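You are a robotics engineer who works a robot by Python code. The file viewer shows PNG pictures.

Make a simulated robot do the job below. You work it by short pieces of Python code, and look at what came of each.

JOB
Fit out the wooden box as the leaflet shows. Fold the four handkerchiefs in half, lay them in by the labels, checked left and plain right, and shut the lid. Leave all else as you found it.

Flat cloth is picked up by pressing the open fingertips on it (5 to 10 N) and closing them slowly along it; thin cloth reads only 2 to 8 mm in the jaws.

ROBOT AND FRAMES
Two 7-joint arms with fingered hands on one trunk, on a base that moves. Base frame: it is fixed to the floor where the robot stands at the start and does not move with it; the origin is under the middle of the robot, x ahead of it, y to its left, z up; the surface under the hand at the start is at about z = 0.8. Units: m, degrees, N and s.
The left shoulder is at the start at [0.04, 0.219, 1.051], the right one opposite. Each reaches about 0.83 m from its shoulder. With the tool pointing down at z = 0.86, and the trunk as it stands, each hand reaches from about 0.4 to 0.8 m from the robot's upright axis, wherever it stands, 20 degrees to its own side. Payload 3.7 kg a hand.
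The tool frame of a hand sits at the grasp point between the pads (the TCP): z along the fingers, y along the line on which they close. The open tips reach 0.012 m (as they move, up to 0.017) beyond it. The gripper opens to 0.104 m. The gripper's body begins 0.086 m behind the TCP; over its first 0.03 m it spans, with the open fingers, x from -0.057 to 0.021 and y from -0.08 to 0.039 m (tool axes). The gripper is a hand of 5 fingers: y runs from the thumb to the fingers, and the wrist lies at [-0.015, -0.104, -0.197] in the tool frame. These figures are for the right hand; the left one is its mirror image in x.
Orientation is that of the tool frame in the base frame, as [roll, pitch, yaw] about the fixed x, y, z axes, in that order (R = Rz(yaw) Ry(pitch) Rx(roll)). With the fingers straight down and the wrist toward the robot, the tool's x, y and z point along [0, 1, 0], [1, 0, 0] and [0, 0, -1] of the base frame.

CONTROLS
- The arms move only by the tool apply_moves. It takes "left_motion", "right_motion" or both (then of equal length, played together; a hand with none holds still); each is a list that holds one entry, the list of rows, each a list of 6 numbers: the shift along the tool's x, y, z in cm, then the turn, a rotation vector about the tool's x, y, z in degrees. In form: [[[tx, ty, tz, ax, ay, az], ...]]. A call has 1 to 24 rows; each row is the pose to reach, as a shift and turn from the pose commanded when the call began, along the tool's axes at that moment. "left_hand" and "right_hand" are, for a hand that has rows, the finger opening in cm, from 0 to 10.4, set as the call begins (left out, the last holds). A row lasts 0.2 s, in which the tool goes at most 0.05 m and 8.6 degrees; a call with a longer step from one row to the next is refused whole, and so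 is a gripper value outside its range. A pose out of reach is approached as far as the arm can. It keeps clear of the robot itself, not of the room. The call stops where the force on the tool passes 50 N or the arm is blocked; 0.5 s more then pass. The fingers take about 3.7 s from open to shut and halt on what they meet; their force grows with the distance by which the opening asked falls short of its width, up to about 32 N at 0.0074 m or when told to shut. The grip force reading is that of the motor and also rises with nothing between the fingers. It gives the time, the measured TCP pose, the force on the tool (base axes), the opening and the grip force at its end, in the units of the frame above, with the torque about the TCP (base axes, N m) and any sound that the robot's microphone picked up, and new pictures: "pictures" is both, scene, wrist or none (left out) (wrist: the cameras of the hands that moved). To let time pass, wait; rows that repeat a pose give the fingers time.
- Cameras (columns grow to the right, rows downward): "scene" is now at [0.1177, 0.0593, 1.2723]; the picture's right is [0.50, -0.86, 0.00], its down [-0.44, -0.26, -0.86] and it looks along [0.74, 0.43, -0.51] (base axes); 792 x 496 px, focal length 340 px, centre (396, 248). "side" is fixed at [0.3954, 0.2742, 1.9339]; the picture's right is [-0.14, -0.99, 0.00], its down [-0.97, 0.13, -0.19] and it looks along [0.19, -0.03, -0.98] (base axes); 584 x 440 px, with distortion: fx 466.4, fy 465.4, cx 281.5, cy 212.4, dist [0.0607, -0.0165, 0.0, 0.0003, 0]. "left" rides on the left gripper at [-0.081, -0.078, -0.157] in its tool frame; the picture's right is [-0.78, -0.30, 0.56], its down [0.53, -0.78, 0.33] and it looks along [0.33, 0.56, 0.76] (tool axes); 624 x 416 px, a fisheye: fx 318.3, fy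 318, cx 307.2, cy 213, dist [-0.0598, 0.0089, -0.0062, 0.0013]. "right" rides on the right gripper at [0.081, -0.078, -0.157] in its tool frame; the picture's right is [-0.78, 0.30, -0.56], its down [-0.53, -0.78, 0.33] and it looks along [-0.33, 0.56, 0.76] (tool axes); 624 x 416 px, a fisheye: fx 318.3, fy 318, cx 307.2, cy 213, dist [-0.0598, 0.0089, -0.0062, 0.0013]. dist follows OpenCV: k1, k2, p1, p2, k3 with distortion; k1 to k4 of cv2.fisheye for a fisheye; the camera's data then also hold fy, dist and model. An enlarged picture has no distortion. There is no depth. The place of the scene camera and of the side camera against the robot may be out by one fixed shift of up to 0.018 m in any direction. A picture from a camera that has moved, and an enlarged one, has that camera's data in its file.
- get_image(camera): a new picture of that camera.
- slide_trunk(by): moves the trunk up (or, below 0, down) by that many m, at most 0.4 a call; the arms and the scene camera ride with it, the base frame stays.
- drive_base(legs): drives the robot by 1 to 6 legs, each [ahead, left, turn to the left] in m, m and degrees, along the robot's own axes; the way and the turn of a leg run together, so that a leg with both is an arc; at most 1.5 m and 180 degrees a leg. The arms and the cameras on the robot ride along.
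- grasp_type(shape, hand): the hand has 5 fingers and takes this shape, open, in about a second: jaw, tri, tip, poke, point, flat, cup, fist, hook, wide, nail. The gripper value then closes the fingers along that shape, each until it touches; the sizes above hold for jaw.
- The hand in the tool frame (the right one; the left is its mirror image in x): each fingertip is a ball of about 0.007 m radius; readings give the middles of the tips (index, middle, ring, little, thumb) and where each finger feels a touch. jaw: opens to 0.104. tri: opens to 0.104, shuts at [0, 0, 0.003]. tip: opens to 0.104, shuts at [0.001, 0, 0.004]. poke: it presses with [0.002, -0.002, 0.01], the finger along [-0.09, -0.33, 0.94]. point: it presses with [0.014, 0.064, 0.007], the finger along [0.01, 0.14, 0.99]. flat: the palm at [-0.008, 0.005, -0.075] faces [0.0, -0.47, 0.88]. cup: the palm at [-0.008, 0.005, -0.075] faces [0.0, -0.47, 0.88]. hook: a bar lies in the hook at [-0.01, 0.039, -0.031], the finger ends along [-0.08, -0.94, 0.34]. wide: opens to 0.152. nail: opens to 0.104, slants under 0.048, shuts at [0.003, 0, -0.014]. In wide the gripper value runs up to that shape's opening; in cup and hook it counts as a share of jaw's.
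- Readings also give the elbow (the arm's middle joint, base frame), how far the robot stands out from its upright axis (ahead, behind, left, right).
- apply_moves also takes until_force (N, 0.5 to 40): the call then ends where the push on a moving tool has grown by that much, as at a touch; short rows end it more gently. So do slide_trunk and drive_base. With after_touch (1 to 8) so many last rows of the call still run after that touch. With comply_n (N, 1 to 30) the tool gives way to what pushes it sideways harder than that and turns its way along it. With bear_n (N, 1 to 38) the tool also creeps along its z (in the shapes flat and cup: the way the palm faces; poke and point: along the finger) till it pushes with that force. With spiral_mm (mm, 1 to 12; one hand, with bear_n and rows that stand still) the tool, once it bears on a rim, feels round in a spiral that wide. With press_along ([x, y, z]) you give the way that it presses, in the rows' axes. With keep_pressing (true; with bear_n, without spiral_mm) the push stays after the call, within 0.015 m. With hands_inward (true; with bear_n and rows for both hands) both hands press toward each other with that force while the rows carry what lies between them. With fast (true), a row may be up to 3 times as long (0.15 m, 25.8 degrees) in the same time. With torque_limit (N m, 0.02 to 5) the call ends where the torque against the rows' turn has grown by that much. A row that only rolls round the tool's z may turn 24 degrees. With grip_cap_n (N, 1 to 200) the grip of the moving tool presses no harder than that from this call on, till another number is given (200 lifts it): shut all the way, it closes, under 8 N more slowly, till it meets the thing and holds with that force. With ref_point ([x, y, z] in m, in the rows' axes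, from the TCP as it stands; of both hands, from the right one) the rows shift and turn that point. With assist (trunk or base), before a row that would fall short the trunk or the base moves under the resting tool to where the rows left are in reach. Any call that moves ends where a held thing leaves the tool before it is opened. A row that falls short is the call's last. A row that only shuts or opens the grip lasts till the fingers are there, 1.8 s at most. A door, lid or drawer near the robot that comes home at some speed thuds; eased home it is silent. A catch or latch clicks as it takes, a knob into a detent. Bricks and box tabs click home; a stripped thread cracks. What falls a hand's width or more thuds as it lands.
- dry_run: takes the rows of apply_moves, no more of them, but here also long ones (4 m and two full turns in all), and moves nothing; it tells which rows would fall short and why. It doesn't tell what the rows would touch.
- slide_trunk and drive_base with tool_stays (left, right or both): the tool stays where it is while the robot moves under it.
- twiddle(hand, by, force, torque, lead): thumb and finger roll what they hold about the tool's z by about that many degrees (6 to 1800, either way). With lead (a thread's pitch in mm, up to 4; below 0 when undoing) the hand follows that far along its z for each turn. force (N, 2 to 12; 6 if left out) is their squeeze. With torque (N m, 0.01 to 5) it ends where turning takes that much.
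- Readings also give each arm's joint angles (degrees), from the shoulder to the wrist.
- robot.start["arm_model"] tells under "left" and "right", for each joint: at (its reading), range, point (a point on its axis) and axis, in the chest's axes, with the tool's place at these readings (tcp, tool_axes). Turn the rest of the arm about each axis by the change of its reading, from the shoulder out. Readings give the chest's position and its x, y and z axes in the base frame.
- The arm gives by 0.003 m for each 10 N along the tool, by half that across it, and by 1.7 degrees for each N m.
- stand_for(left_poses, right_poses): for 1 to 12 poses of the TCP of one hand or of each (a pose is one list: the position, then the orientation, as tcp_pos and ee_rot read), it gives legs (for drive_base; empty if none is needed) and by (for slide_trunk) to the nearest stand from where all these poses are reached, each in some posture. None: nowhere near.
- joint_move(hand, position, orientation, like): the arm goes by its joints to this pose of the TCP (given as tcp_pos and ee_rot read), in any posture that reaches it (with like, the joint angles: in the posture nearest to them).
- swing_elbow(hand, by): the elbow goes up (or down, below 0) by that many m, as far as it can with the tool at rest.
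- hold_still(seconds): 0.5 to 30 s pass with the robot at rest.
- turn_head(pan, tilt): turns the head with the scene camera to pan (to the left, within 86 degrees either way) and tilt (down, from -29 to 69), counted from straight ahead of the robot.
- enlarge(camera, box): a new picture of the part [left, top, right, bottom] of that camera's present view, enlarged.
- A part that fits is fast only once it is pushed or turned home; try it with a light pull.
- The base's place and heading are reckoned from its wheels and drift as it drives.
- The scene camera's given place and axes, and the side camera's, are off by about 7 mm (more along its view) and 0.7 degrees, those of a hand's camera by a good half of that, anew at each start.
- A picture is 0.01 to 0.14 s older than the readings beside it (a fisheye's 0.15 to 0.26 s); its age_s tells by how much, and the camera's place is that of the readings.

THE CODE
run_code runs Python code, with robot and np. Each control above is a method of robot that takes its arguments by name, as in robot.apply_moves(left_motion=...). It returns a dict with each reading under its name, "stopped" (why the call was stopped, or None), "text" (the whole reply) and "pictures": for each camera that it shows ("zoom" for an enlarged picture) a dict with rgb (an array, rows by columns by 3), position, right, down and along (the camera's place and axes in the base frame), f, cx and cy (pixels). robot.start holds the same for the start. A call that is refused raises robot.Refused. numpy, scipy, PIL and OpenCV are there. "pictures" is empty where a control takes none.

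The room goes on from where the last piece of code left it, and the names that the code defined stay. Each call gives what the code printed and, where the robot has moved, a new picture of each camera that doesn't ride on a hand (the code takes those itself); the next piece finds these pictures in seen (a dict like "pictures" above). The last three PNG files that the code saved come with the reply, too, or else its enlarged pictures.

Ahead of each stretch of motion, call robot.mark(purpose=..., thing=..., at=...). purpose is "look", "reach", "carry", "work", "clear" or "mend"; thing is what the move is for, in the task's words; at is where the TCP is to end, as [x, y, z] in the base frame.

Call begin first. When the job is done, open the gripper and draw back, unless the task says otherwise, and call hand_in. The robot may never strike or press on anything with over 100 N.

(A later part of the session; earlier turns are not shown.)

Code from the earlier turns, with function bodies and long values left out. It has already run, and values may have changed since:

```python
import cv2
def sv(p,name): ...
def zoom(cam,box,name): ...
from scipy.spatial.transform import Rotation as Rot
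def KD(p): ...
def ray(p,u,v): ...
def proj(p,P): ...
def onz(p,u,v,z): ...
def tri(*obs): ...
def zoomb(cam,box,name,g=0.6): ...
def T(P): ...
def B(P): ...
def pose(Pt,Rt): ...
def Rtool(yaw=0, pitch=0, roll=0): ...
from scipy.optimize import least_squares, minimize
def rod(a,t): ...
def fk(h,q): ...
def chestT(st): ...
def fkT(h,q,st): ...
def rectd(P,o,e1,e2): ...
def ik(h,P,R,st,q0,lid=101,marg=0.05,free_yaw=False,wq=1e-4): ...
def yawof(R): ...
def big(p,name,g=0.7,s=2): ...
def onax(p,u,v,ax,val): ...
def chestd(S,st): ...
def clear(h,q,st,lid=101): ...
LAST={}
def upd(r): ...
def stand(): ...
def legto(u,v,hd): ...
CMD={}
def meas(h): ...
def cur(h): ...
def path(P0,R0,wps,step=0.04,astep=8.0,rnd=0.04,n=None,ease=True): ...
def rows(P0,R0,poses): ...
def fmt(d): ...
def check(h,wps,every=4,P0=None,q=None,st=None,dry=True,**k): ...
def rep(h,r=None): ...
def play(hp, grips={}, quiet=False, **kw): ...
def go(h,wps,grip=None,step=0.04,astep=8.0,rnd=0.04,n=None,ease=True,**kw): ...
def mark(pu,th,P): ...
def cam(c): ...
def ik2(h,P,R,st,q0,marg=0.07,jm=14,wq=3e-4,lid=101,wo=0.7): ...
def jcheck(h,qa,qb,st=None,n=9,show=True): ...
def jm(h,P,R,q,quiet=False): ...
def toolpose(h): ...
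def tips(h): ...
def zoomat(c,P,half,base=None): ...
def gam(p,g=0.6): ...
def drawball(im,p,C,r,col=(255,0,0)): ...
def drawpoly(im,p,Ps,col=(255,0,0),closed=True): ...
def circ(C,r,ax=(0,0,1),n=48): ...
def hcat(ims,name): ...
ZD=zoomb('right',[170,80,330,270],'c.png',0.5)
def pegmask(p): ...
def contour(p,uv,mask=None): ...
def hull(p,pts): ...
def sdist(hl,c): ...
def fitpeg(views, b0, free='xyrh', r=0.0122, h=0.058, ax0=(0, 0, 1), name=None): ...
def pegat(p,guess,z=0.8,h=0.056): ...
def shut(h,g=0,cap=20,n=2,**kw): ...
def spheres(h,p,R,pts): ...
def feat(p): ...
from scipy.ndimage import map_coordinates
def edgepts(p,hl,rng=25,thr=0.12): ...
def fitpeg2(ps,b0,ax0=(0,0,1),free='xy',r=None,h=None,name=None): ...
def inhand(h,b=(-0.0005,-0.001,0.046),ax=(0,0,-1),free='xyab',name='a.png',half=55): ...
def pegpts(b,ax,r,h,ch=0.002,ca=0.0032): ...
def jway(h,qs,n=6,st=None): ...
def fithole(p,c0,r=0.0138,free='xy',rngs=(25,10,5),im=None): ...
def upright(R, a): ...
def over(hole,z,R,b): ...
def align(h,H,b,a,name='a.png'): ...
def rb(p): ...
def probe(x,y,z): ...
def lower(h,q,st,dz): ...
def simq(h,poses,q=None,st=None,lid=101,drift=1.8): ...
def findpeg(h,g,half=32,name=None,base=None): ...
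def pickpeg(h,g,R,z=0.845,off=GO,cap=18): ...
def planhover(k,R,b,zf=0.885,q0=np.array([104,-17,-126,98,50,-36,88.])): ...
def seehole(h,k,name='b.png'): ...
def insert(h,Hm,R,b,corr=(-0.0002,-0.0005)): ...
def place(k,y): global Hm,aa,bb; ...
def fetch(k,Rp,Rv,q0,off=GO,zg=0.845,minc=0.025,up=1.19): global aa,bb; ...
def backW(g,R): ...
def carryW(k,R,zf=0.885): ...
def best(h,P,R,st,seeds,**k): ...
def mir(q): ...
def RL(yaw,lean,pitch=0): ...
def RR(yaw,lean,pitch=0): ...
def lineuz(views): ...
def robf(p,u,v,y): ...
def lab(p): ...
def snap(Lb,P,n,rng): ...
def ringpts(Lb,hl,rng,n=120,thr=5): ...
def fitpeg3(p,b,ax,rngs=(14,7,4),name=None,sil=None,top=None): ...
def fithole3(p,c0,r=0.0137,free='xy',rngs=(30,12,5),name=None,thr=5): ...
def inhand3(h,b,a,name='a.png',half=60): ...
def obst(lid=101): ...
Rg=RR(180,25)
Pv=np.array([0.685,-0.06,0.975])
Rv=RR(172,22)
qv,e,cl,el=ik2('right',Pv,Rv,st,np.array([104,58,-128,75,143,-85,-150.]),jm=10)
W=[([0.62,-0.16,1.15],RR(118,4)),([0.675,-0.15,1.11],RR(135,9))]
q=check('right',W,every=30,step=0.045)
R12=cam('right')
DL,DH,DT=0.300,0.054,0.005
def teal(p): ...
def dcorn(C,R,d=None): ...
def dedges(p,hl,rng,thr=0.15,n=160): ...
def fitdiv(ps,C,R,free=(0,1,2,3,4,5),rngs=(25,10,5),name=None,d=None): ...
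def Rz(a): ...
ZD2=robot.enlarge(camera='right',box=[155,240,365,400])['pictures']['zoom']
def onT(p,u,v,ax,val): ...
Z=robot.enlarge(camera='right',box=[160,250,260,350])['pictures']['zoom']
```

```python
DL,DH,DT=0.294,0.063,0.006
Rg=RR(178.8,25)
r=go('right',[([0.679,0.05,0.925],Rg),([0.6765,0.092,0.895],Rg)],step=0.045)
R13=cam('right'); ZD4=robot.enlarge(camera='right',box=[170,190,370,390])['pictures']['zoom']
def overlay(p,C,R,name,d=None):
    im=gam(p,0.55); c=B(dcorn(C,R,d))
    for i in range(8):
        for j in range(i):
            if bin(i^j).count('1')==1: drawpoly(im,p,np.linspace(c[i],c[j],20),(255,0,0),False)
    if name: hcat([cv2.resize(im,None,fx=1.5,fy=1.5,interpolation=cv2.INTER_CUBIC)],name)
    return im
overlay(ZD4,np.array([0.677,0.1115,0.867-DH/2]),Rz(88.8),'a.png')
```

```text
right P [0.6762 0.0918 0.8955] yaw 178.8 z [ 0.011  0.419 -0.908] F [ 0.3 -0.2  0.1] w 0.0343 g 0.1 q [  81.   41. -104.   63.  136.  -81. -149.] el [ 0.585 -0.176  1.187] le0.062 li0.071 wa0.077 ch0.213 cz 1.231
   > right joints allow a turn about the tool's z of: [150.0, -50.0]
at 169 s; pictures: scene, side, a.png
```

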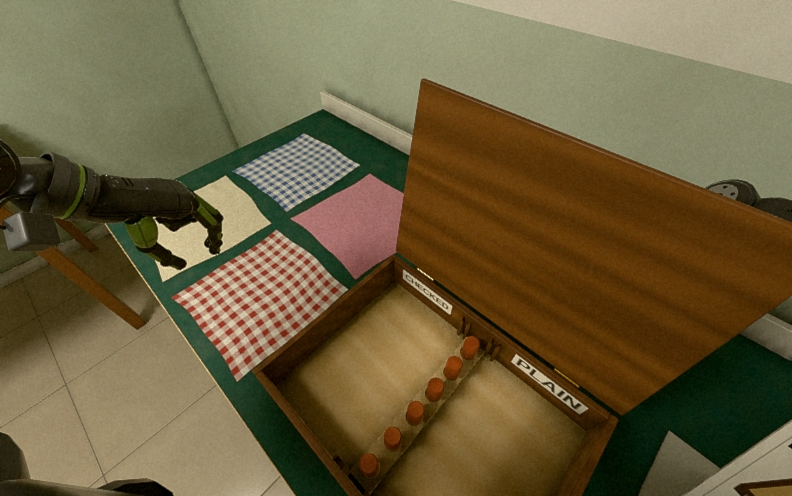

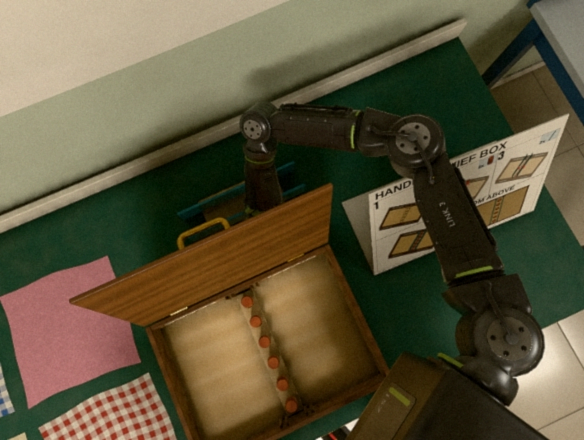

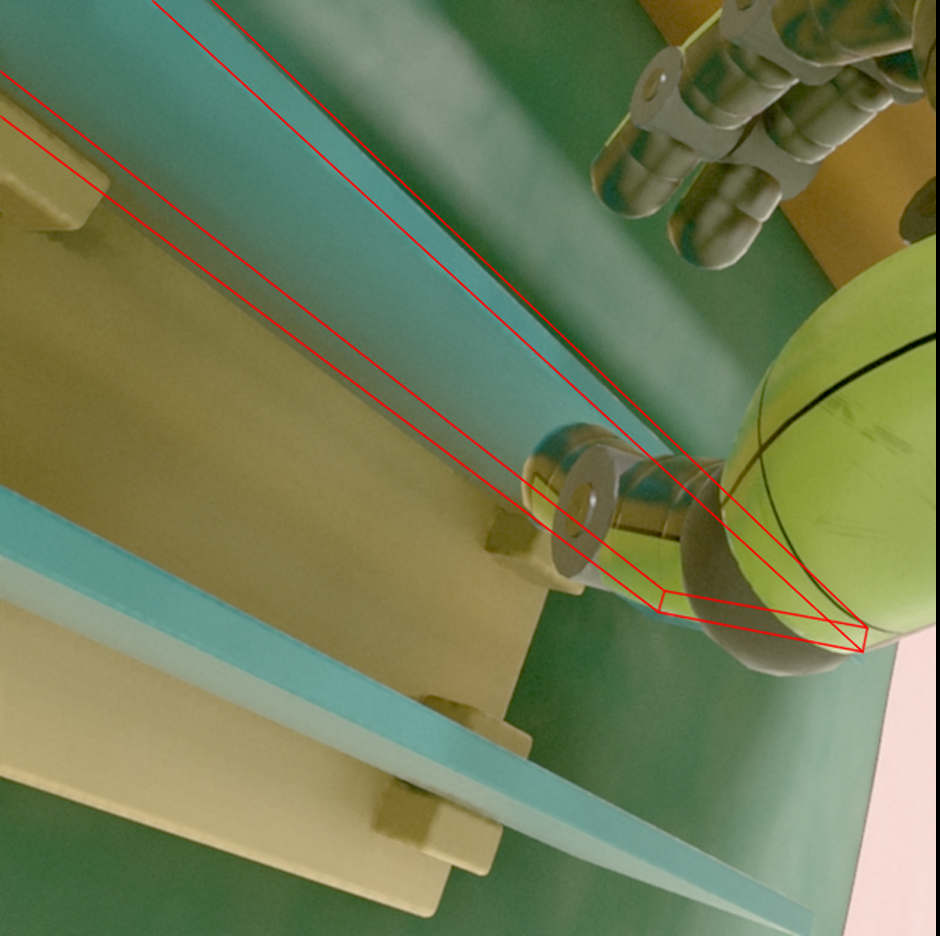

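```python
Pg=np.array([0.6753,0.104,0.857])
r=go('right',[(Pg,Rg)],step=0.018,grip=2.2)
r=shut('right',0,24,1); print(LAST['right_fingertips'])
ZD5=robot.enlarge(camera='right',box=[100,120,400,400])['pictures']['zoom']
overlay(ZD5,np.array([0.6777,0.1115,0.867-DH/2]),Rz(88.8),'a.png')
Pm,Rm=meas('right'); Cd=Rm.T@(np.array([0.6777,0.1115,0.867-DH/2])-Pm); Rd=Rm.T@Rz(88.8); print(Cd,Rd)
```

```text
right P [0.675  0.104  0.8572] yaw 178.9 z [ 0.01   0.421 -0.907] F [ 0.3 -0.1  0. ] w 0.0213 g 0.1 q [  76.   36. -103.   57.  135.  -80. -152.] el [ 0.584 -0.156  1.163] le0.038 li0.060 wa0.078 ch0.204 cz 1.231
   > right joints allow a turn about the tool's z of: [150.0, -40.0]
right P [0.6751 0.1037 0.8572] yaw 178.8 z [ 0.011  0.419 -0.908] F [-0.2 -0.  -0.1] w 0.0 g 23.7 q [  76.   36. -103.   57.  135.  -80. -152.] el [ 0.584 -0.156  1.163] le0.039 li0.060 wa0.078 ch0.204 cz 1.231
   > left_mean force: [-0.31, -0.21, 0.24]
   > right_mean force: [0.07, -0.03, 0.13]
   > right_touch: [[0.007, 0.0019, 0.0034], [-0.0056, 0.0022, 0.0024], -, -, [-0.0002, -0.0044, 0.0032]]
   > right joints allow a turn about the tool's z of: [150.0, -40.0]
[[0.0063, 0.006, 0.0044], [-0.0067, 0.0061, 0.0035], [-0.026, -0.0066, -0.0613], [-0.0361, -0.0082, -0.0656], [-0.0008, -0.0088, 0.0032]]
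[ 0.002  -0.0023  0.023 ] [[-0.9078 -0.     -0.4195]
 [ 0.0007  1.     -0.0016]
 [ 0.4195 -0.0017 -0.9078]]
at 172 s; pictures: scene, side, a.png
```

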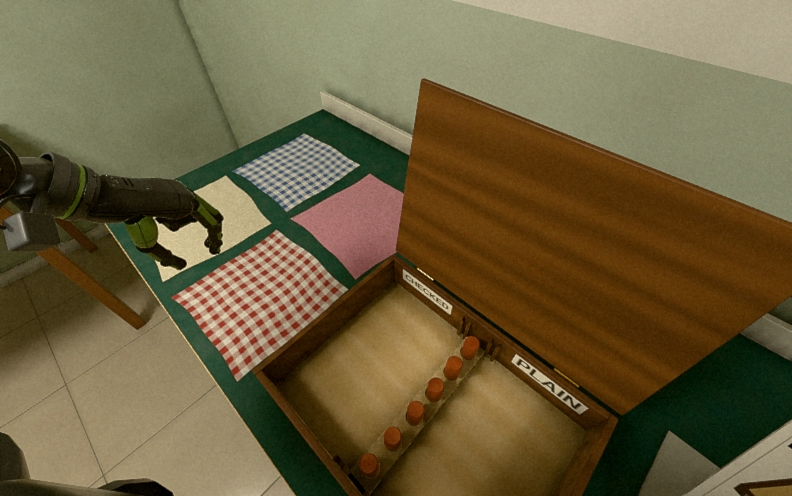

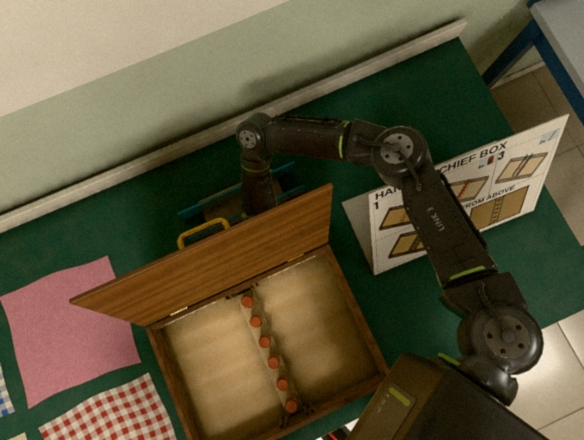

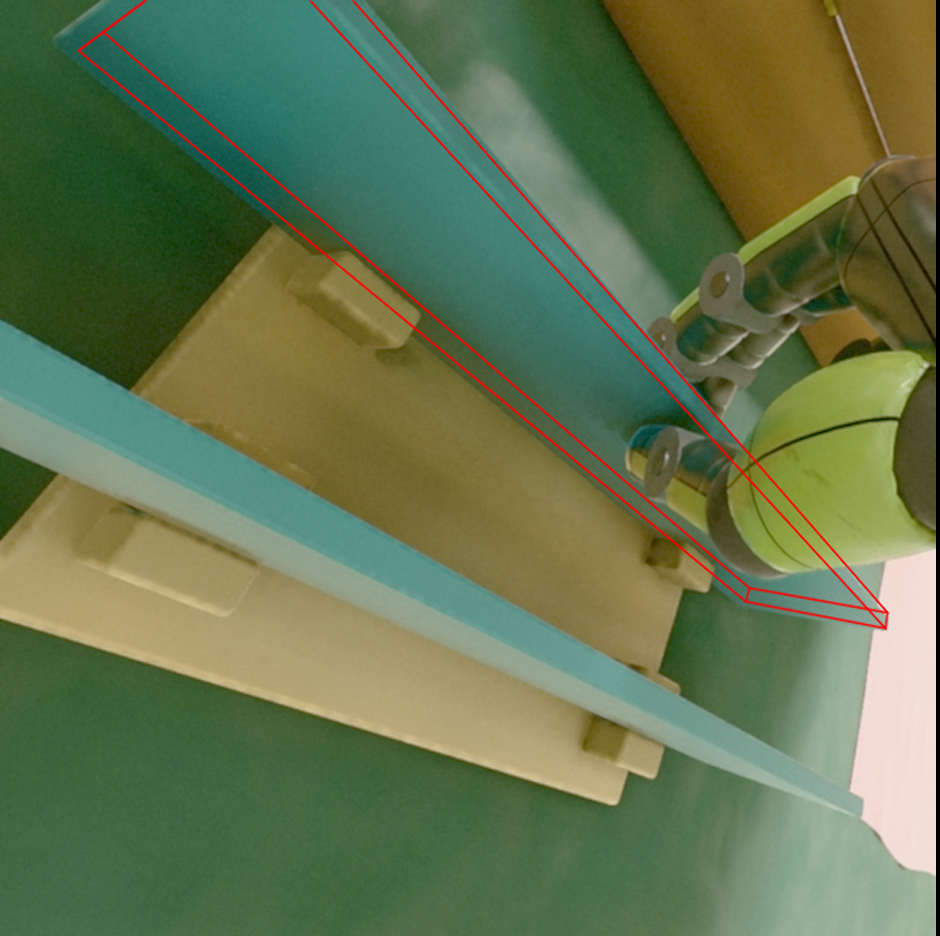

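```python
def divspheres(Cd,Rd): return tuple((Cd+Rd@[a,0,c],0.004) for a in np.linspace(-DL/2,DL/2,9) for c in (-DH/2,DH/2))
EXTRA={'right':divspheres(Cd,Rd)}
P,R=cur('right')
def outW(P,R):
    return [(P+[0,0,0.045],R),([0.69,0.05,0.99],RR(172,25)),([0.695,-0.05,1.10],RR(150,22)),([0.66,-0.12,1.17],RR(122,18))]
W=outW(P,R); q=check('right',W,every=2,step=0.035)
SI=(0.0,-0.08,28,1.231); s0=np.array(stand())
for f in (0.25,0.5,0.75,1): s=s0*(1-f)+np.array(SI)*f; print(f,fmt(clear('right',q,s)),fkT('right',q,s)[0].round(3))
P2=fkT('right',q,SI)[:2]
W2=[([0.42,-0.10,1.10],RR(120,15)),([0.36,0.06,1.02],RR(105,20)),([0.36,0.178,0.96],RR(90,25)),([0.36,0.178,0.88],RR(90,25))]
check('right',W2,every=2,step=0.045,P0=P2,q=q,st=SI)
```

```text
1 [0.677 0.096 0.906] [  80.   41. -100.   64.  134.  -82. -146.] e0.000 le0.060 li0.070 wa0.078 ch0.213 [ 0.59 -0.18  1.18]
3 [0.685 0.067 0.962] [  84.   48.  -97.   70.  134.  -86. -140.] e0.000 le0.081 li0.081 wa0.075 ch0.226 [ 0.58 -0.22  1.21]
5 [0.691 0.029 1.013] [  88.   57.  -93.   76.  133.  -88. -132.] e0.000 le0.096 li0.076 wa0.079 ch0.239 [ 0.56 -0.26  1.22]
7 [ 0.693 -0.015  1.061] [  92.   65.  -89.   81.  133.  -90. -121.] e0.000 le0.079 li0.069 wa0.091 ch0.251 [ 0.54 -0.3   1.24]
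9 [ 0.69  -0.056  1.106] [  95.   73.  -85.   86.  132.  -91. -109.] e0.000 le0.051 li0.067 wa0.112 ch0.260 [ 0.51 -0.33  1.24]
11 [ 0.673 -0.093  1.143] [ 98.  81. -80.  93. 130. -91. -94.] e0.000 le0.034 li0.070 wa0.114 ch0.270 [ 0.48 -0.37  1.24]
13 [ 0.66 -0.12  1.17] [100.  87. -75.  97. 128. -91. -82.] e0.000 le0.059 li0.086 wa0.110 ch0.274 [ 0.45 -0.38  1.24]
min le0.033 li0.062 wa0.075 ch0.207
every row is in reach
0.25 le0.055 li0.103 wa0.145 ch0.274 [ 0.625 -0.153  1.17 ]
0.5 le0.050 li0.132 wa0.180 ch0.274 [ 0.591 -0.186  1.17 ]
0.75 le0.046 li0.156 wa0.215 ch0.274 [ 0.556 -0.218  1.17 ]
1 le0.041 li0.166 wa0.250 ch0.274 [ 0.521 -0.251  1.17 ]
1 [ 0.486 -0.199  1.146] [ 95.  86. -74. 110. 127. -81. -72.] e0.000 le0.014 li0.109 wa0.284 ch0.238 [ 0.32 -0.52  1.24]
3 [ 0.442 -0.133  1.115] [ 91.  82. -74. 122. 120. -70. -58.] e0.000 le0.026 li0.038 wa0.327 ch0.168 [ 0.34 -0.5   1.24]
5 [ 0.406 -0.064  1.082] [ 86.  72. -76. 130. 103. -60. -37.] e0.000 le0.086 li0.008 wa0.357 ch0.122 [ 0.38 -0.46  1.23]
7 [0.38  0.008 1.046] [ 83.  57. -80. 134.  76. -57.  -8.] e0.000 le0.126 li0.021 wa0.377 ch0.115 [ 0.43 -0.39  1.21]
9 [0.361 0.081 1.009] [ 78.  39. -84. 130.  52. -64.  15.] e0.000 le0.090 li0.026 wa0.390 ch0.119 [ 0.45 -0.3   1.18]
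11 [0.36  0.154 0.97 ] [ 72.  22. -87. 118.  36. -72.  26.] e0.000 le0.077 li0.016 wa0.388 ch0.143 [ 0.44 -0.21  1.14]
13 [0.36  0.178 0.899] [ 64.  17. -91. 108.  24. -69.  29.] e0.000 le0.074 li0.014 wa0.388 ch0.154 [ 0.42 -0.19  1.09]
14 [0.36  0.178 0.88 ] [ 61.  17. -92. 106.  22. -67.  28.] e0.000 le0.073 li0.011 wa0.388 ch0.150 [ 0.41 -0.19  1.08]
min le-0.002 li0.008 wa0.263 ch0.114
at 172 s; pictures: scene, side
```

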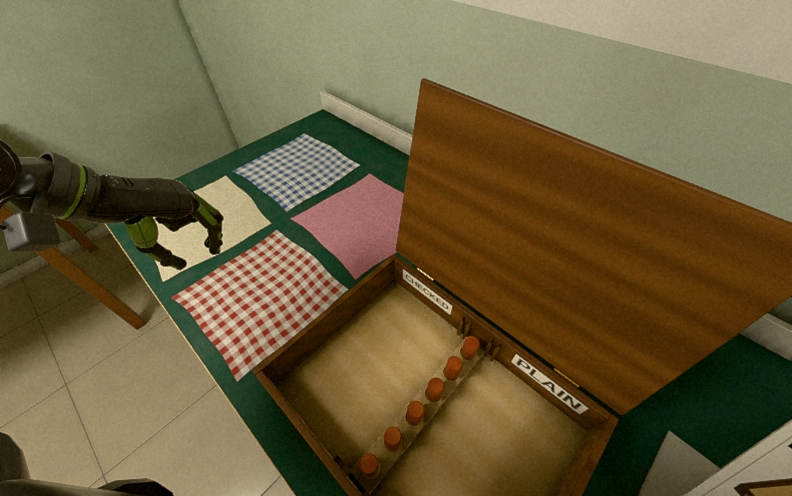

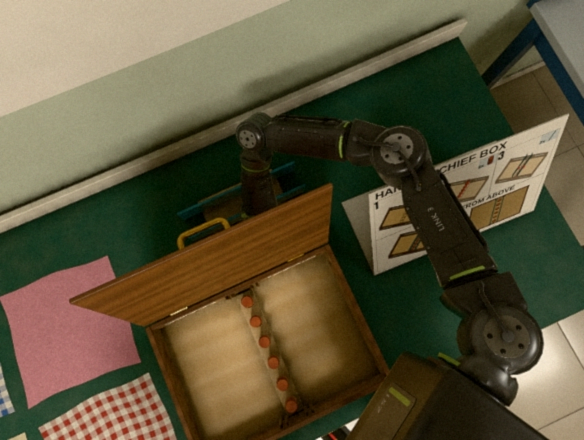

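```python
def outW(P,R):
    return [(P+[0,0,0.045],R),([0.69,0.05,0.99],RR(172,25)),([0.70,-0.05,1.11],RR(152,24)),([0.66,-0.13,1.19],RR(122,22))]
W=outW(P,R); q=check('right',W,every=30,step=0.035,dry=False)
mark('carry','divider',[0.36,0.178,0.87])
r=go('right',W,step=0.035)
R14=cam('right'); big(R14,'a.png')
```

```text
13 [ 0.66 -0.13  1.19] [101.  88. -73.  97. 129. -92. -83.] e0.000 le0.072 li0.096 wa0.110 ch0.275 [ 0.45 -0.39  1.24]
min le0.042 li0.062 wa0.075 ch0.207
right P [ 0.6595 -0.1309  1.1899] yaw 122.1 z [ 0.315  0.197 -0.928] F [ 0.2 -0.1 -0.7] w 0.0 g 24.0 q [118.  88. -90.  96. 130. -92. -84.] el [ 0.443 -0.389  1.244] le0.072 li0.098 wa0.110 ch0.274 cz 1.230
   > right_touch: [[0.0093, 0.0003, 0.0044], [-0.0061, 0.0018, 0.0025], -, -, [0.0009, -0.0054, 0.0034]]
   > right joints allow a turn about the tool's z of: [170.0, -110.0]
at 175 s; pictures: scene, side, a.png
```

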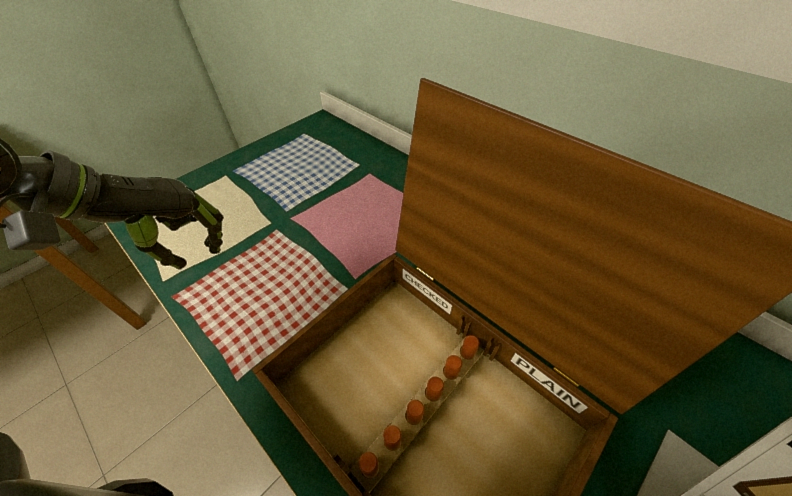

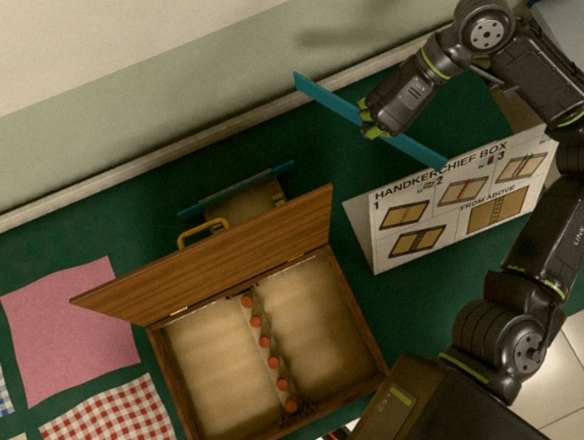

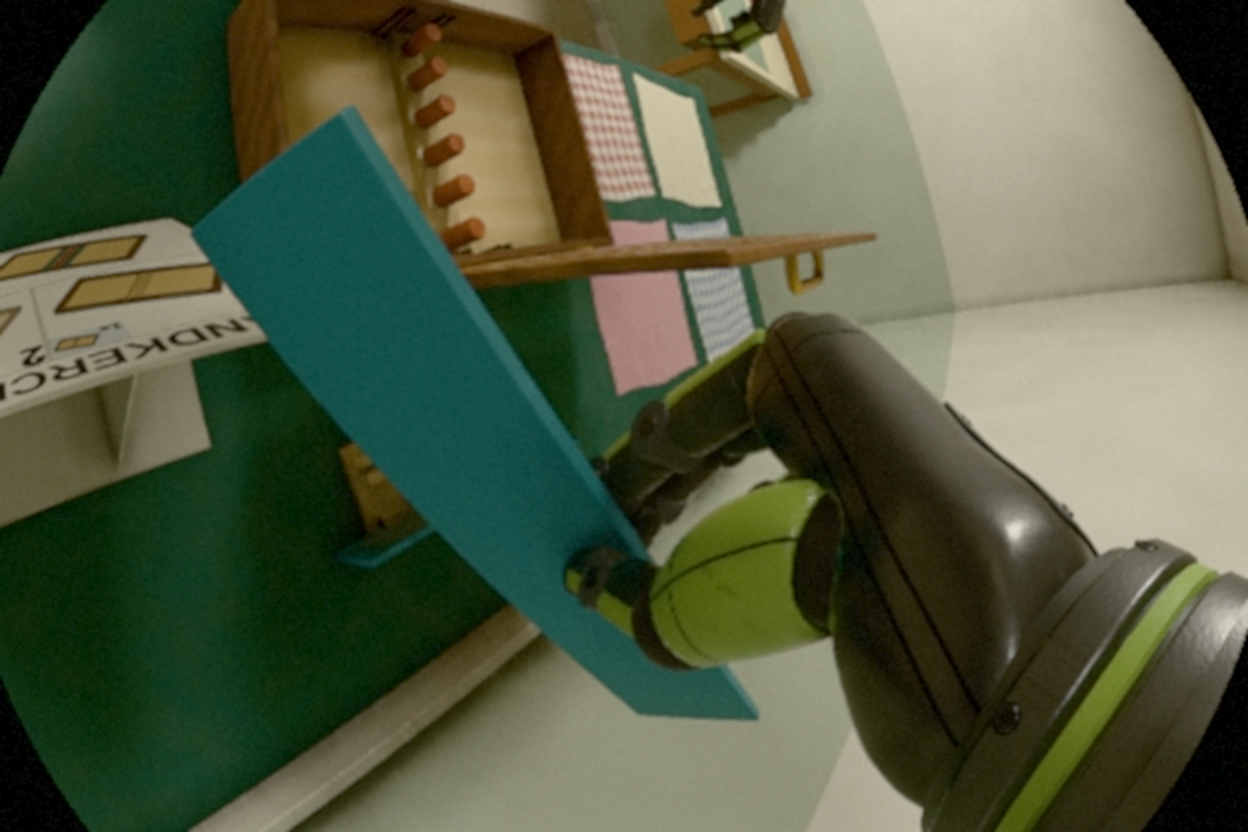

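```python
def ledges(p,Lb,F,hl,rng,thr=6):
    H,W_=F.shape; e=np.roll(hl,-1,0)-hl; L=np.linalg.norm(e,axis=1); out=[]
    for i in range(len(hl)):
        nrm=np.array([e[i][1],-e[i][0]])/(L[i]+1e-9)
        if nrm@(hl[i]+e[i]/2-hl.mean(0))<0: nrm=-nrm
        m=int(np.clip(L[i]/8,2,1500)); ts=(np.arange(m)+0.5)/m; Ps=hl[i]+ts[:,None]*e[i]
        for P in Ps[(Ps[:,0]>8)&(Ps[:,0]<W_-8)&(Ps[:,1]>8)&(Ps[:,1]<H-8)]:
            q,g=snap(Lb,P,nrm,rng); a=q-5*nrm; b=q+5*nrm
            fa=map_coordinates(F,[[a[1]],[a[0]]],order=1,mode='nearest')[0]; fb=map_coordinates(F,[[b[1]],[b[0]]],order=1,mode='nearest')[0]
            if g>thr and fa>-0.05 and fb<fa-0.08: out.append(q)
    return np.array(out).reshape(-1,2)
def fitdiv(ps,C,R,free=(0,1,2,3,4,5),rngs=(40,15,6),name=None,d=None):
    x=np.r_[C,0,0,0,d if d is not None else (DL,DT,DH)]; free=list(free); pre=[(lab(p),teal(p)) for p in ps]
    def cs(x): return dcorn(x[:3],R@Rot.from_rotvec(x[3:6]).as_matrix(),x[6:9])
    for rng in rngs:
        V=[(p,ledges(p,*pr,hull(p,B(cs(x))),rng)) for p,pr in zip(ps,pre)]
        def f(y):
            xx=x.copy();xx[free]=y;c=B(cs(xx)); return np.concatenate([sdist(hull(p,c),e)*2000/p['f'] for p,e in V if len(e)])
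        s=least_squares(f,x[free],loss='cauchy',f_scale=1.0+rng/8,x_scale=np.array([.001]*3+[.01]*3+[.001]*3)[free]); x[free]=s.x
    if name:
        ims=[]
        for p in ps:
            im=gam(p,0.55); cv2.polylines(im,[(hull(p,B(cs(x)))*16).round().astype(np.int32)],True,(255,0,0),2,cv2.LINE_AA,4); ims.append(cv2.resize(im,None,fx=0.5,fy=0.5,interpolation=cv2.INTER_AREA))
        hcat(ims,name)
    return x[:3],R@Rot.from_rotvec(x[3:6]).as_matrix(),x[6:9],np.median(np.abs(s.fun)),[len(e) for p,e in V]
def pnp(p,uvs,locs,C,R):
    def f(x): return (proj(p,B(x[:3]+(np.array(locs)*[DL/2,DT/2,DH/2])@(R@Rot.from_rotvec(x[3:]).as_matrix()).T))-np.array(uvs)).ravel()
    s=least_squares(f,np.r_[C,0,0,0],x_scale=[.001]*3+[.01]*3); return s.x[:3],R@Rot.from_rotvec(s.x[3:]).as_matrix(),np.abs(s.fun).max()
def divzooms(C,R,base,half=30):
    return [zoomat('right',B(C+R@(np.array(l)*[DL/2-0.004,DT/2,DH/2-0.004])),half,base) for l in ((-1,-1,-1),(-1,0,1),(1,-1,-1),(1,0,1))]
def divhand(Cd,Rd,name='a.png',free=(0,1,2,3,4,5),rngs=(40,15,6)):
    Pm,Rm=meas('right'); base=cam('right'); zs=divzooms(Pm+Rm@Cd,Rm@Rd,base)
    C_,R_,d_,m,n=fitdiv(zs,Pm+Rm@Cd,Rm@Rd,free=free,name=name,rngs=rngs)
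    print('div centre',C_,'rpy',Rot.from_matrix(R_).as_euler('xyz',degrees=True).round(2),'dims',d_,'med %.2f'%m,n,'| in tool',Rm.T@(C_-Pm),Rot.from_matrix(Rd0.T@Rm.T@R_).as_rotvec(degrees=True).round(2))
    return Rm.T@(C_-Pm),Rm.T@R_
Rd0=Rd.copy(); Pm,Rm=meas('right')
C_,R_,m=pnp(R14,[(97,116),(176,53),(319,356.5),(379,359)],[(-1,-1,-1),(-1,1,1),(1,-1,-1),(1,0,1)],Pm+Rm@Cd,Rm@Rd); print(m)
Cd,Rd=divhand(Rm.T@(C_-Pm),Rm.T@R_)
_=divhand(Cd,Rd,free=(0,1,2,3,4,5,8),name='b.png')
```

```text
0.838405704047716
div centre [ 0.6671 -0.1346  1.1688] rpy [-7.16  6.   28.31] dims [0.294 0.006 0.063] med 0.13 [101, 106, 90, 76] | in tool [ 0.0037 -0.0072  0.0213] [-6.95  3.23 -3.63]
div centre [ 0.667  -0.1346  1.1685] rpy [-6.45  5.96 28.28] dims [0.294  0.006  0.0641] med 0.04 [99, 104, 89, 80] | in tool [ 0.0038 -0.0071  0.0215] [-6.23  3.16 -3.68]
at 175 s; pictures: a.png, b.png
```

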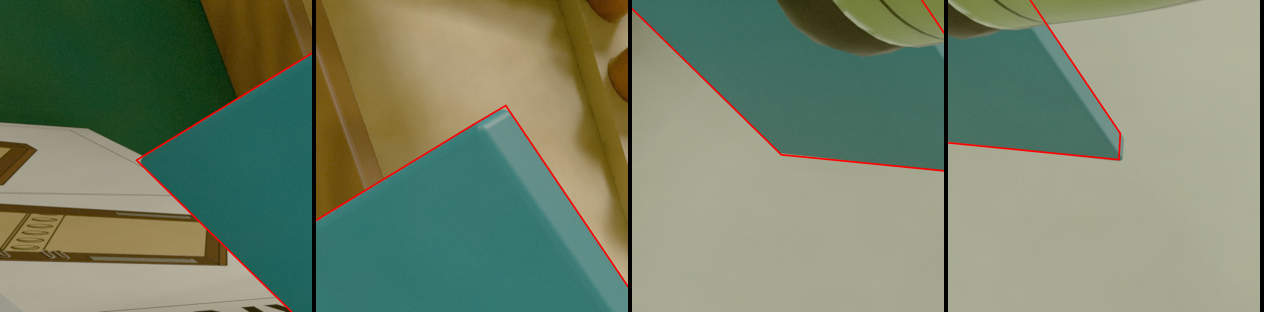

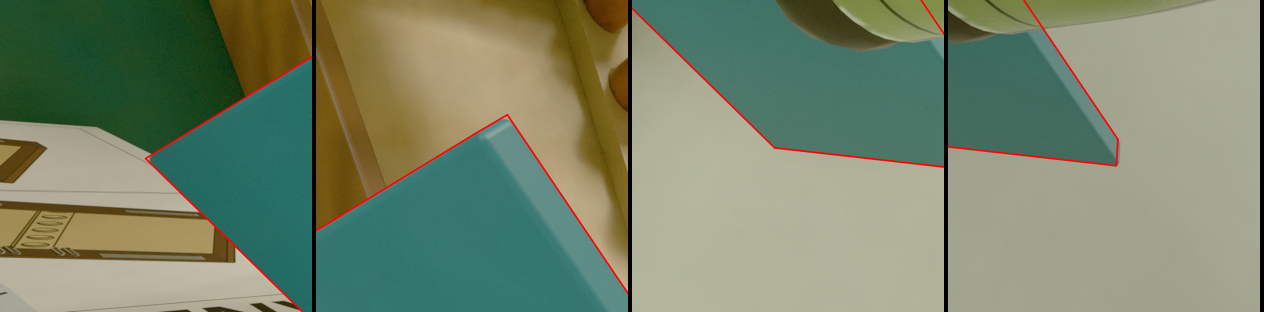

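```python
DH=0.064
r=upd(robot.drive_base(legs=[legto(0.0,-0.07,28)])); CMD.clear(); rep('right',r); print(np.round(stand(),3))
Cd,Rd=divhand(Cd,Rd); EXTRA={'right':divspheres(Cd,Rd)}
def tool4(C,R): Rt=R@Rd.T; return np.array(C)-Rt@Cd,Rt
def inW(vs,zb=0.905):
    return [tool4([0.40,-0.13,1.15],Rz(25)),tool4([0.355,0.04,1.04],Rz(15)),tool4([0.36,vs-0.02,zb+DH/2+0.02],Rz(2)),tool4([0.366,vs,zb+DH/2],Rz(-1.2))]
W=inW(0.237); check('right',W,every=2,step=0.04)
```

```text
right P [ 0.5223 -0.2466  1.1906] yaw 123.1 z [ 0.312  0.205 -0.928] F [ 0.1  0.2 -0.6] w 0.0 g 23.8 q [118.  88. -90.  96. 130. -92. -84.] el [ 0.311 -0.506  1.245] le0.064 li0.162 wa0.249 ch0.274 cz 1.230
   > right_touch: [[0.0055, 0.0027, 0.0042], [-0.011, 0.0002, 0.003], -, -, [-0.0008, -0.0039, 0.0036]]
[ 0.    -0.065 27.94   1.23 ]
div centre [ 0.5419 -0.266   1.1985] rpy [ 1.61  6.62 34.58] dims [0.294 0.006 0.064] med 0.05 [69, 82, 0, 12] | in tool [-0.0084 -0.027  -0.0052] [1.31 3.75 1.34]
1 [ 0.479 -0.203  1.175] [115.  92. -88. 113. 127. -81. -73.] e0.000 le0.075 li0.132 wa0.278 ch0.264 [ 0.29 -0.52  1.23]
3 [ 0.425 -0.148  1.155] [112.  93. -86. 132. 119. -68. -56.] e0.000 le0.057 li0.083 wa0.330 ch0.180 [ 0.29 -0.52  1.23]
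5 [ 0.382 -0.09   1.129] [108.  85. -85. 143. 101. -58. -31.] e0.013 le0.065 li0.046 wa0.360 ch0.116 [ 0.33 -0.5   1.25]
7 [ 0.365 -0.025  1.088] [100.  68. -89. 143.  74. -56.  -3.] e0.041 le0.096 li0.008 wa0.353 ch0.094 [ 0.39 -0.43  1.25]
9 [0.35  0.041 1.046] [ 91.  48. -92. 143.  52. -64.  18.] e0.006 le0.137 li0.041 wa0.395 ch0.077 [ 0.44 -0.33  1.23]
11 [0.347 0.11  1.01 ] [ 84.  31. -93. 133.  41. -70.  27.] e0.000 le0.105 li0.042 wa0.392 ch0.099 [ 0.46 -0.24  1.2 ]
13 [0.351 0.182 0.976] [ 78.  18. -93. 117.  35. -73.  29.] e0.000 le0.094 li0.033 wa0.399 ch0.135 [ 0.44 -0.17  1.17]
15 [0.358 0.251 0.94 ] [ 73.   5. -93.  98.  31. -72.  30.] e0.000 le0.107 li0.022 wa0.393 ch0.143 [ 0.41 -0.11  1.14]
16 [0.362 0.264 0.928] [ 72.   3. -93.  93.  29. -71.  30.] e0.000 le0.110 li0.016 wa0.390 ch0.137 [ 0.4  -0.1   1.13]
min le0.057 li0.008 wa0.253 ch0.077
right hand would fall short: row 7, 8, 9, 10, 11, 12 (row 7: joint 4 at its end (1 is at the shoulder); short by 0.04 m and 2.0 degrees; another posture of the arm reaches the last pose; with assist the robot looks for a place from which the rows are in reach)
at 177 s; pictures: scene, side, a.png
```

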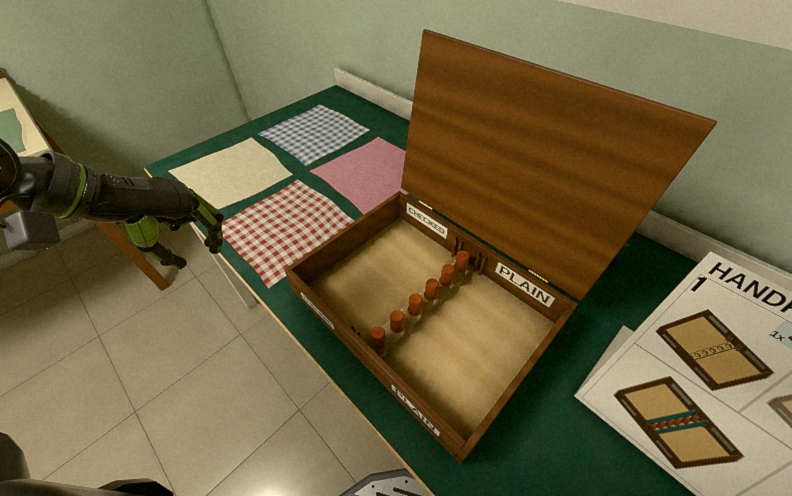

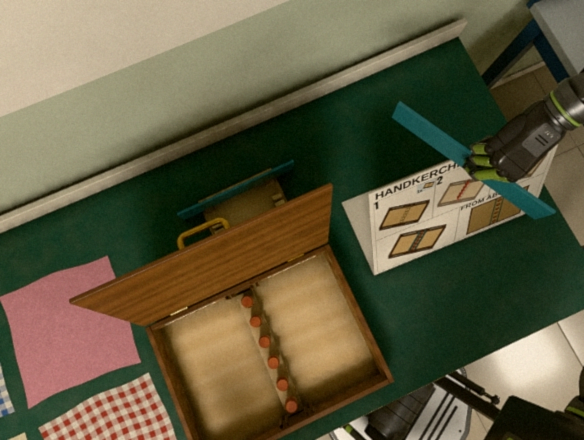

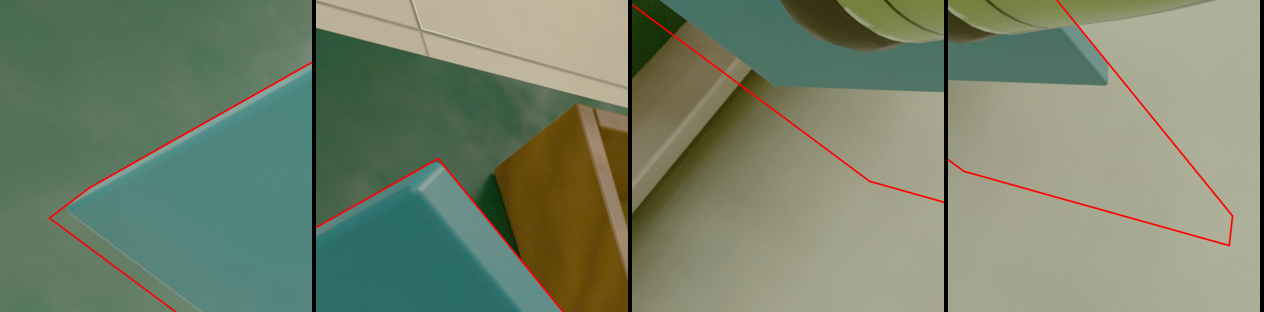

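```python
print(LAST['right_fingertips'])
Cd0=np.array([0.002,-0.0023,0.023]); PAD=np.array([0,-0.0022,0.0035]); padloc=Rd0.T@(PAD-Cd0)
def divhand(Cd,Rd,name='a.png'):
    Pm,Rm=meas('right'); base=cam('right'); F=teal(base); best_=None
    # coarse: turn about the pads so that the outline covers the teal area
    g=np.array([[a,-DT/2,c] for a in np.linspace(-DL/2+.003,DL/2-.003,40) for c in np.linspace(-DH/2+.002,DH/2-.002,8)])
    loc=Rd.T@(PAD-Cd)
    for rx in range(-12,13,4):
        for ry in np.arange(-4.5,4.6,1.5):
            for rz in np.arange(-12,12.1,1.5):
                R2=Rd@Rot.from_rotvec([rx,ry,rz],degrees=True).as_matrix(); C2=PAD-R2@loc
                uv=proj(base,B(Pm+(C2+g@R2.T)@Rm.T)); s=(map_coordinates(F,[uv[:,1],uv[:,0]],order=0,mode='nearest')>0.1).mean()-1e-4*(abs(rx)+abs(ry)+abs(rz))
                if best_ is None or s>best_[0]: best_=(s,C2,R2)
    C_,R_=Pm+Rm@best_[1],Rm@best_[2]
    C_,R_,*_=fitdiv(divzooms(C_,R_,base,55),C_,R_,rngs=(40,15))
    C_,R_,d_,m,n=fitdiv(divzooms(C_,R_,base,30),C_,R_,name=name,rngs=(20,6))
    print('div centre',C_,'rpy',Rot.from_matrix(R_).as_euler('xyz',degrees=True).round(2),'med %.2f'%m,n,'| in tool',Rm.T@(C_-Pm),Rot.from_matrix(Rd0.T@Rm.T@R_).as_rotvec(degrees=True).round(2))
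    return Rm.T@(C_-Pm),Rm.T@R_
Cd,Rd=divhand(Cd0,Rd0)
```

```text
[[0.0046, 0.0068, 0.0051], [-0.0111, 0.0048, 0.003], [-0.0254, -0.0038, -0.0652], [-0.0377, -0.0063, -0.0699], [0.0001, -0.0083, 0.0024]]
div centre [ 0.529  -0.2502  1.1687] rpy [-8.53  7.91 35.63] med 0.04 [98, 98, 85, 59] | in tool [ 0.0048 -0.0067  0.0217] [-8.94  4.83  2.79]
at 177 s; pictures: a.png
```

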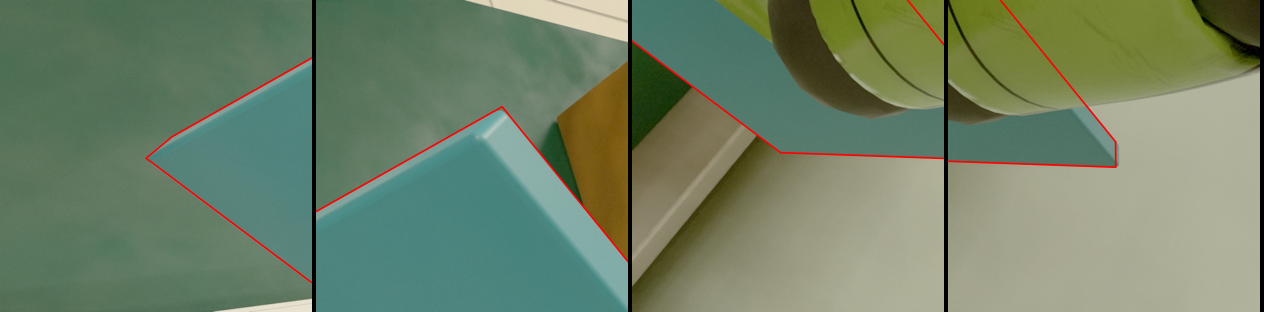

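```python
EXTRA={'right':divspheres(Cd,Rd)}
def inW(vs,zb=0.905):
    Rn=Rd0
    def t(C,y): Rt=Rz(y)@Rn.T; return np.array(C)-Rt@Cd,Rt
    return [t([0.44,-0.19,1.155],42),t([0.395,-0.04,1.085],42),t([0.362,0.13,1.0],18),tool4([0.362,vs,zb+DH/2],Rz(-1.2))]
W=inW(0.237); check('right',W,every=3,step=0.04)
```

```text
2 [ 0.441 -0.188  1.175] [114.  92. -87. 117. 132. -83. -78.] e0.000 le0.039 li0.070 wa0.346 ch0.231 [ 0.29 -0.52  1.23]
5 [ 0.402 -0.088  1.13 ] [106.  81. -88. 130. 123. -63. -65.] e0.000 le0.103 li0.040 wa0.387 ch0.153 [ 0.34 -0.49  1.25]
8 [0.377 0.017 1.08 ] [ 99.  61. -92. 134.  92. -48. -30.] e0.000 le0.168 li0.045 wa0.400 ch0.126 [ 0.41 -0.4   1.26]
11 [0.359 0.122 1.027] [ 90.  35. -94. 127.  55. -55.  13.] e0.000 le0.129 li0.038 wa0.391 ch0.128 [ 0.46 -0.26  1.23]
14 [0.356 0.225 0.968] [ 75.  13. -94. 111.  23. -71.  39.] e0.000 le0.092 li0.022 wa0.394 ch0.151 [ 0.43 -0.15  1.15]
15 [0.356 0.241 0.959] [ 72.  10. -94. 107.  19. -73.  41.] e0.000 le0.094 li0.020 wa0.394 ch0.150 [ 0.42 -0.13  1.13]
min le0.039 li0.020 wa0.278 ch0.118
every row is in reach
at 177 s; pictures: scene, side
```

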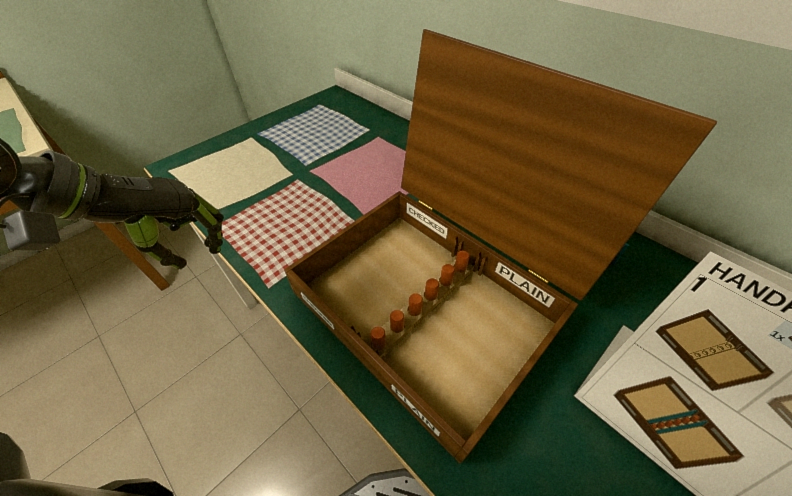

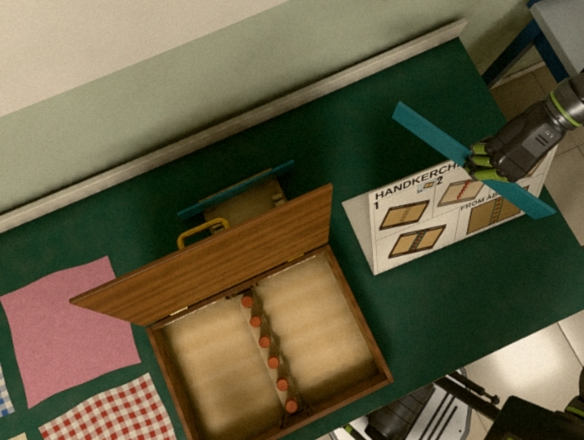

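```python
r=go('right',W,step=0.04,grip_cap_n=200); print(LAST['right_fingertips'])
Cd,Rd=divhand(Cd,Rd)
R15=cam('right'); big(R15,'b.png'); L5=cam('left'); big(L5,'c.png')
```

```text
right P [0.3557 0.2421 0.958 ] yaw 86.5 z [ 0.498  0.102 -0.861] F [ 0.  -0.3 -0.4] w 0.0 g 32.4 q [  80.   10. -102.  108.   22.  -69.   50.] el [ 0.429 -0.123  1.174] le0.110 li0.020 wa0.393 ch0.156 cz 1.231
   > right_touch: [[0.0086, 0.0009, 0.0048], [-0.009, 0.0023, 0.0033], -, -, [-0.0005, -0.0048, 0.0025]]
   > right joints allow a turn about the tool's z of: [70.0, -140.0]
[[0.0084, 0.005, 0.0049], [-0.0091, 0.0058, 0.0038], [-0.0254, -0.0038, -0.0652], [-0.0377, -0.0063, -0.0699], [0.0001, -0.0083, 0.0024]]
div centre [0.3636 0.2373 0.9375] rpy [ 0.8  -1.29 -4.35] med 0.03 [82, 103, 4, 31] | in tool [ 0.0025 -0.0074  0.0211] [-8.06  3.22 -0.46]
at 181 s; pictures: scene, side, a.png, b.png, c.png
```

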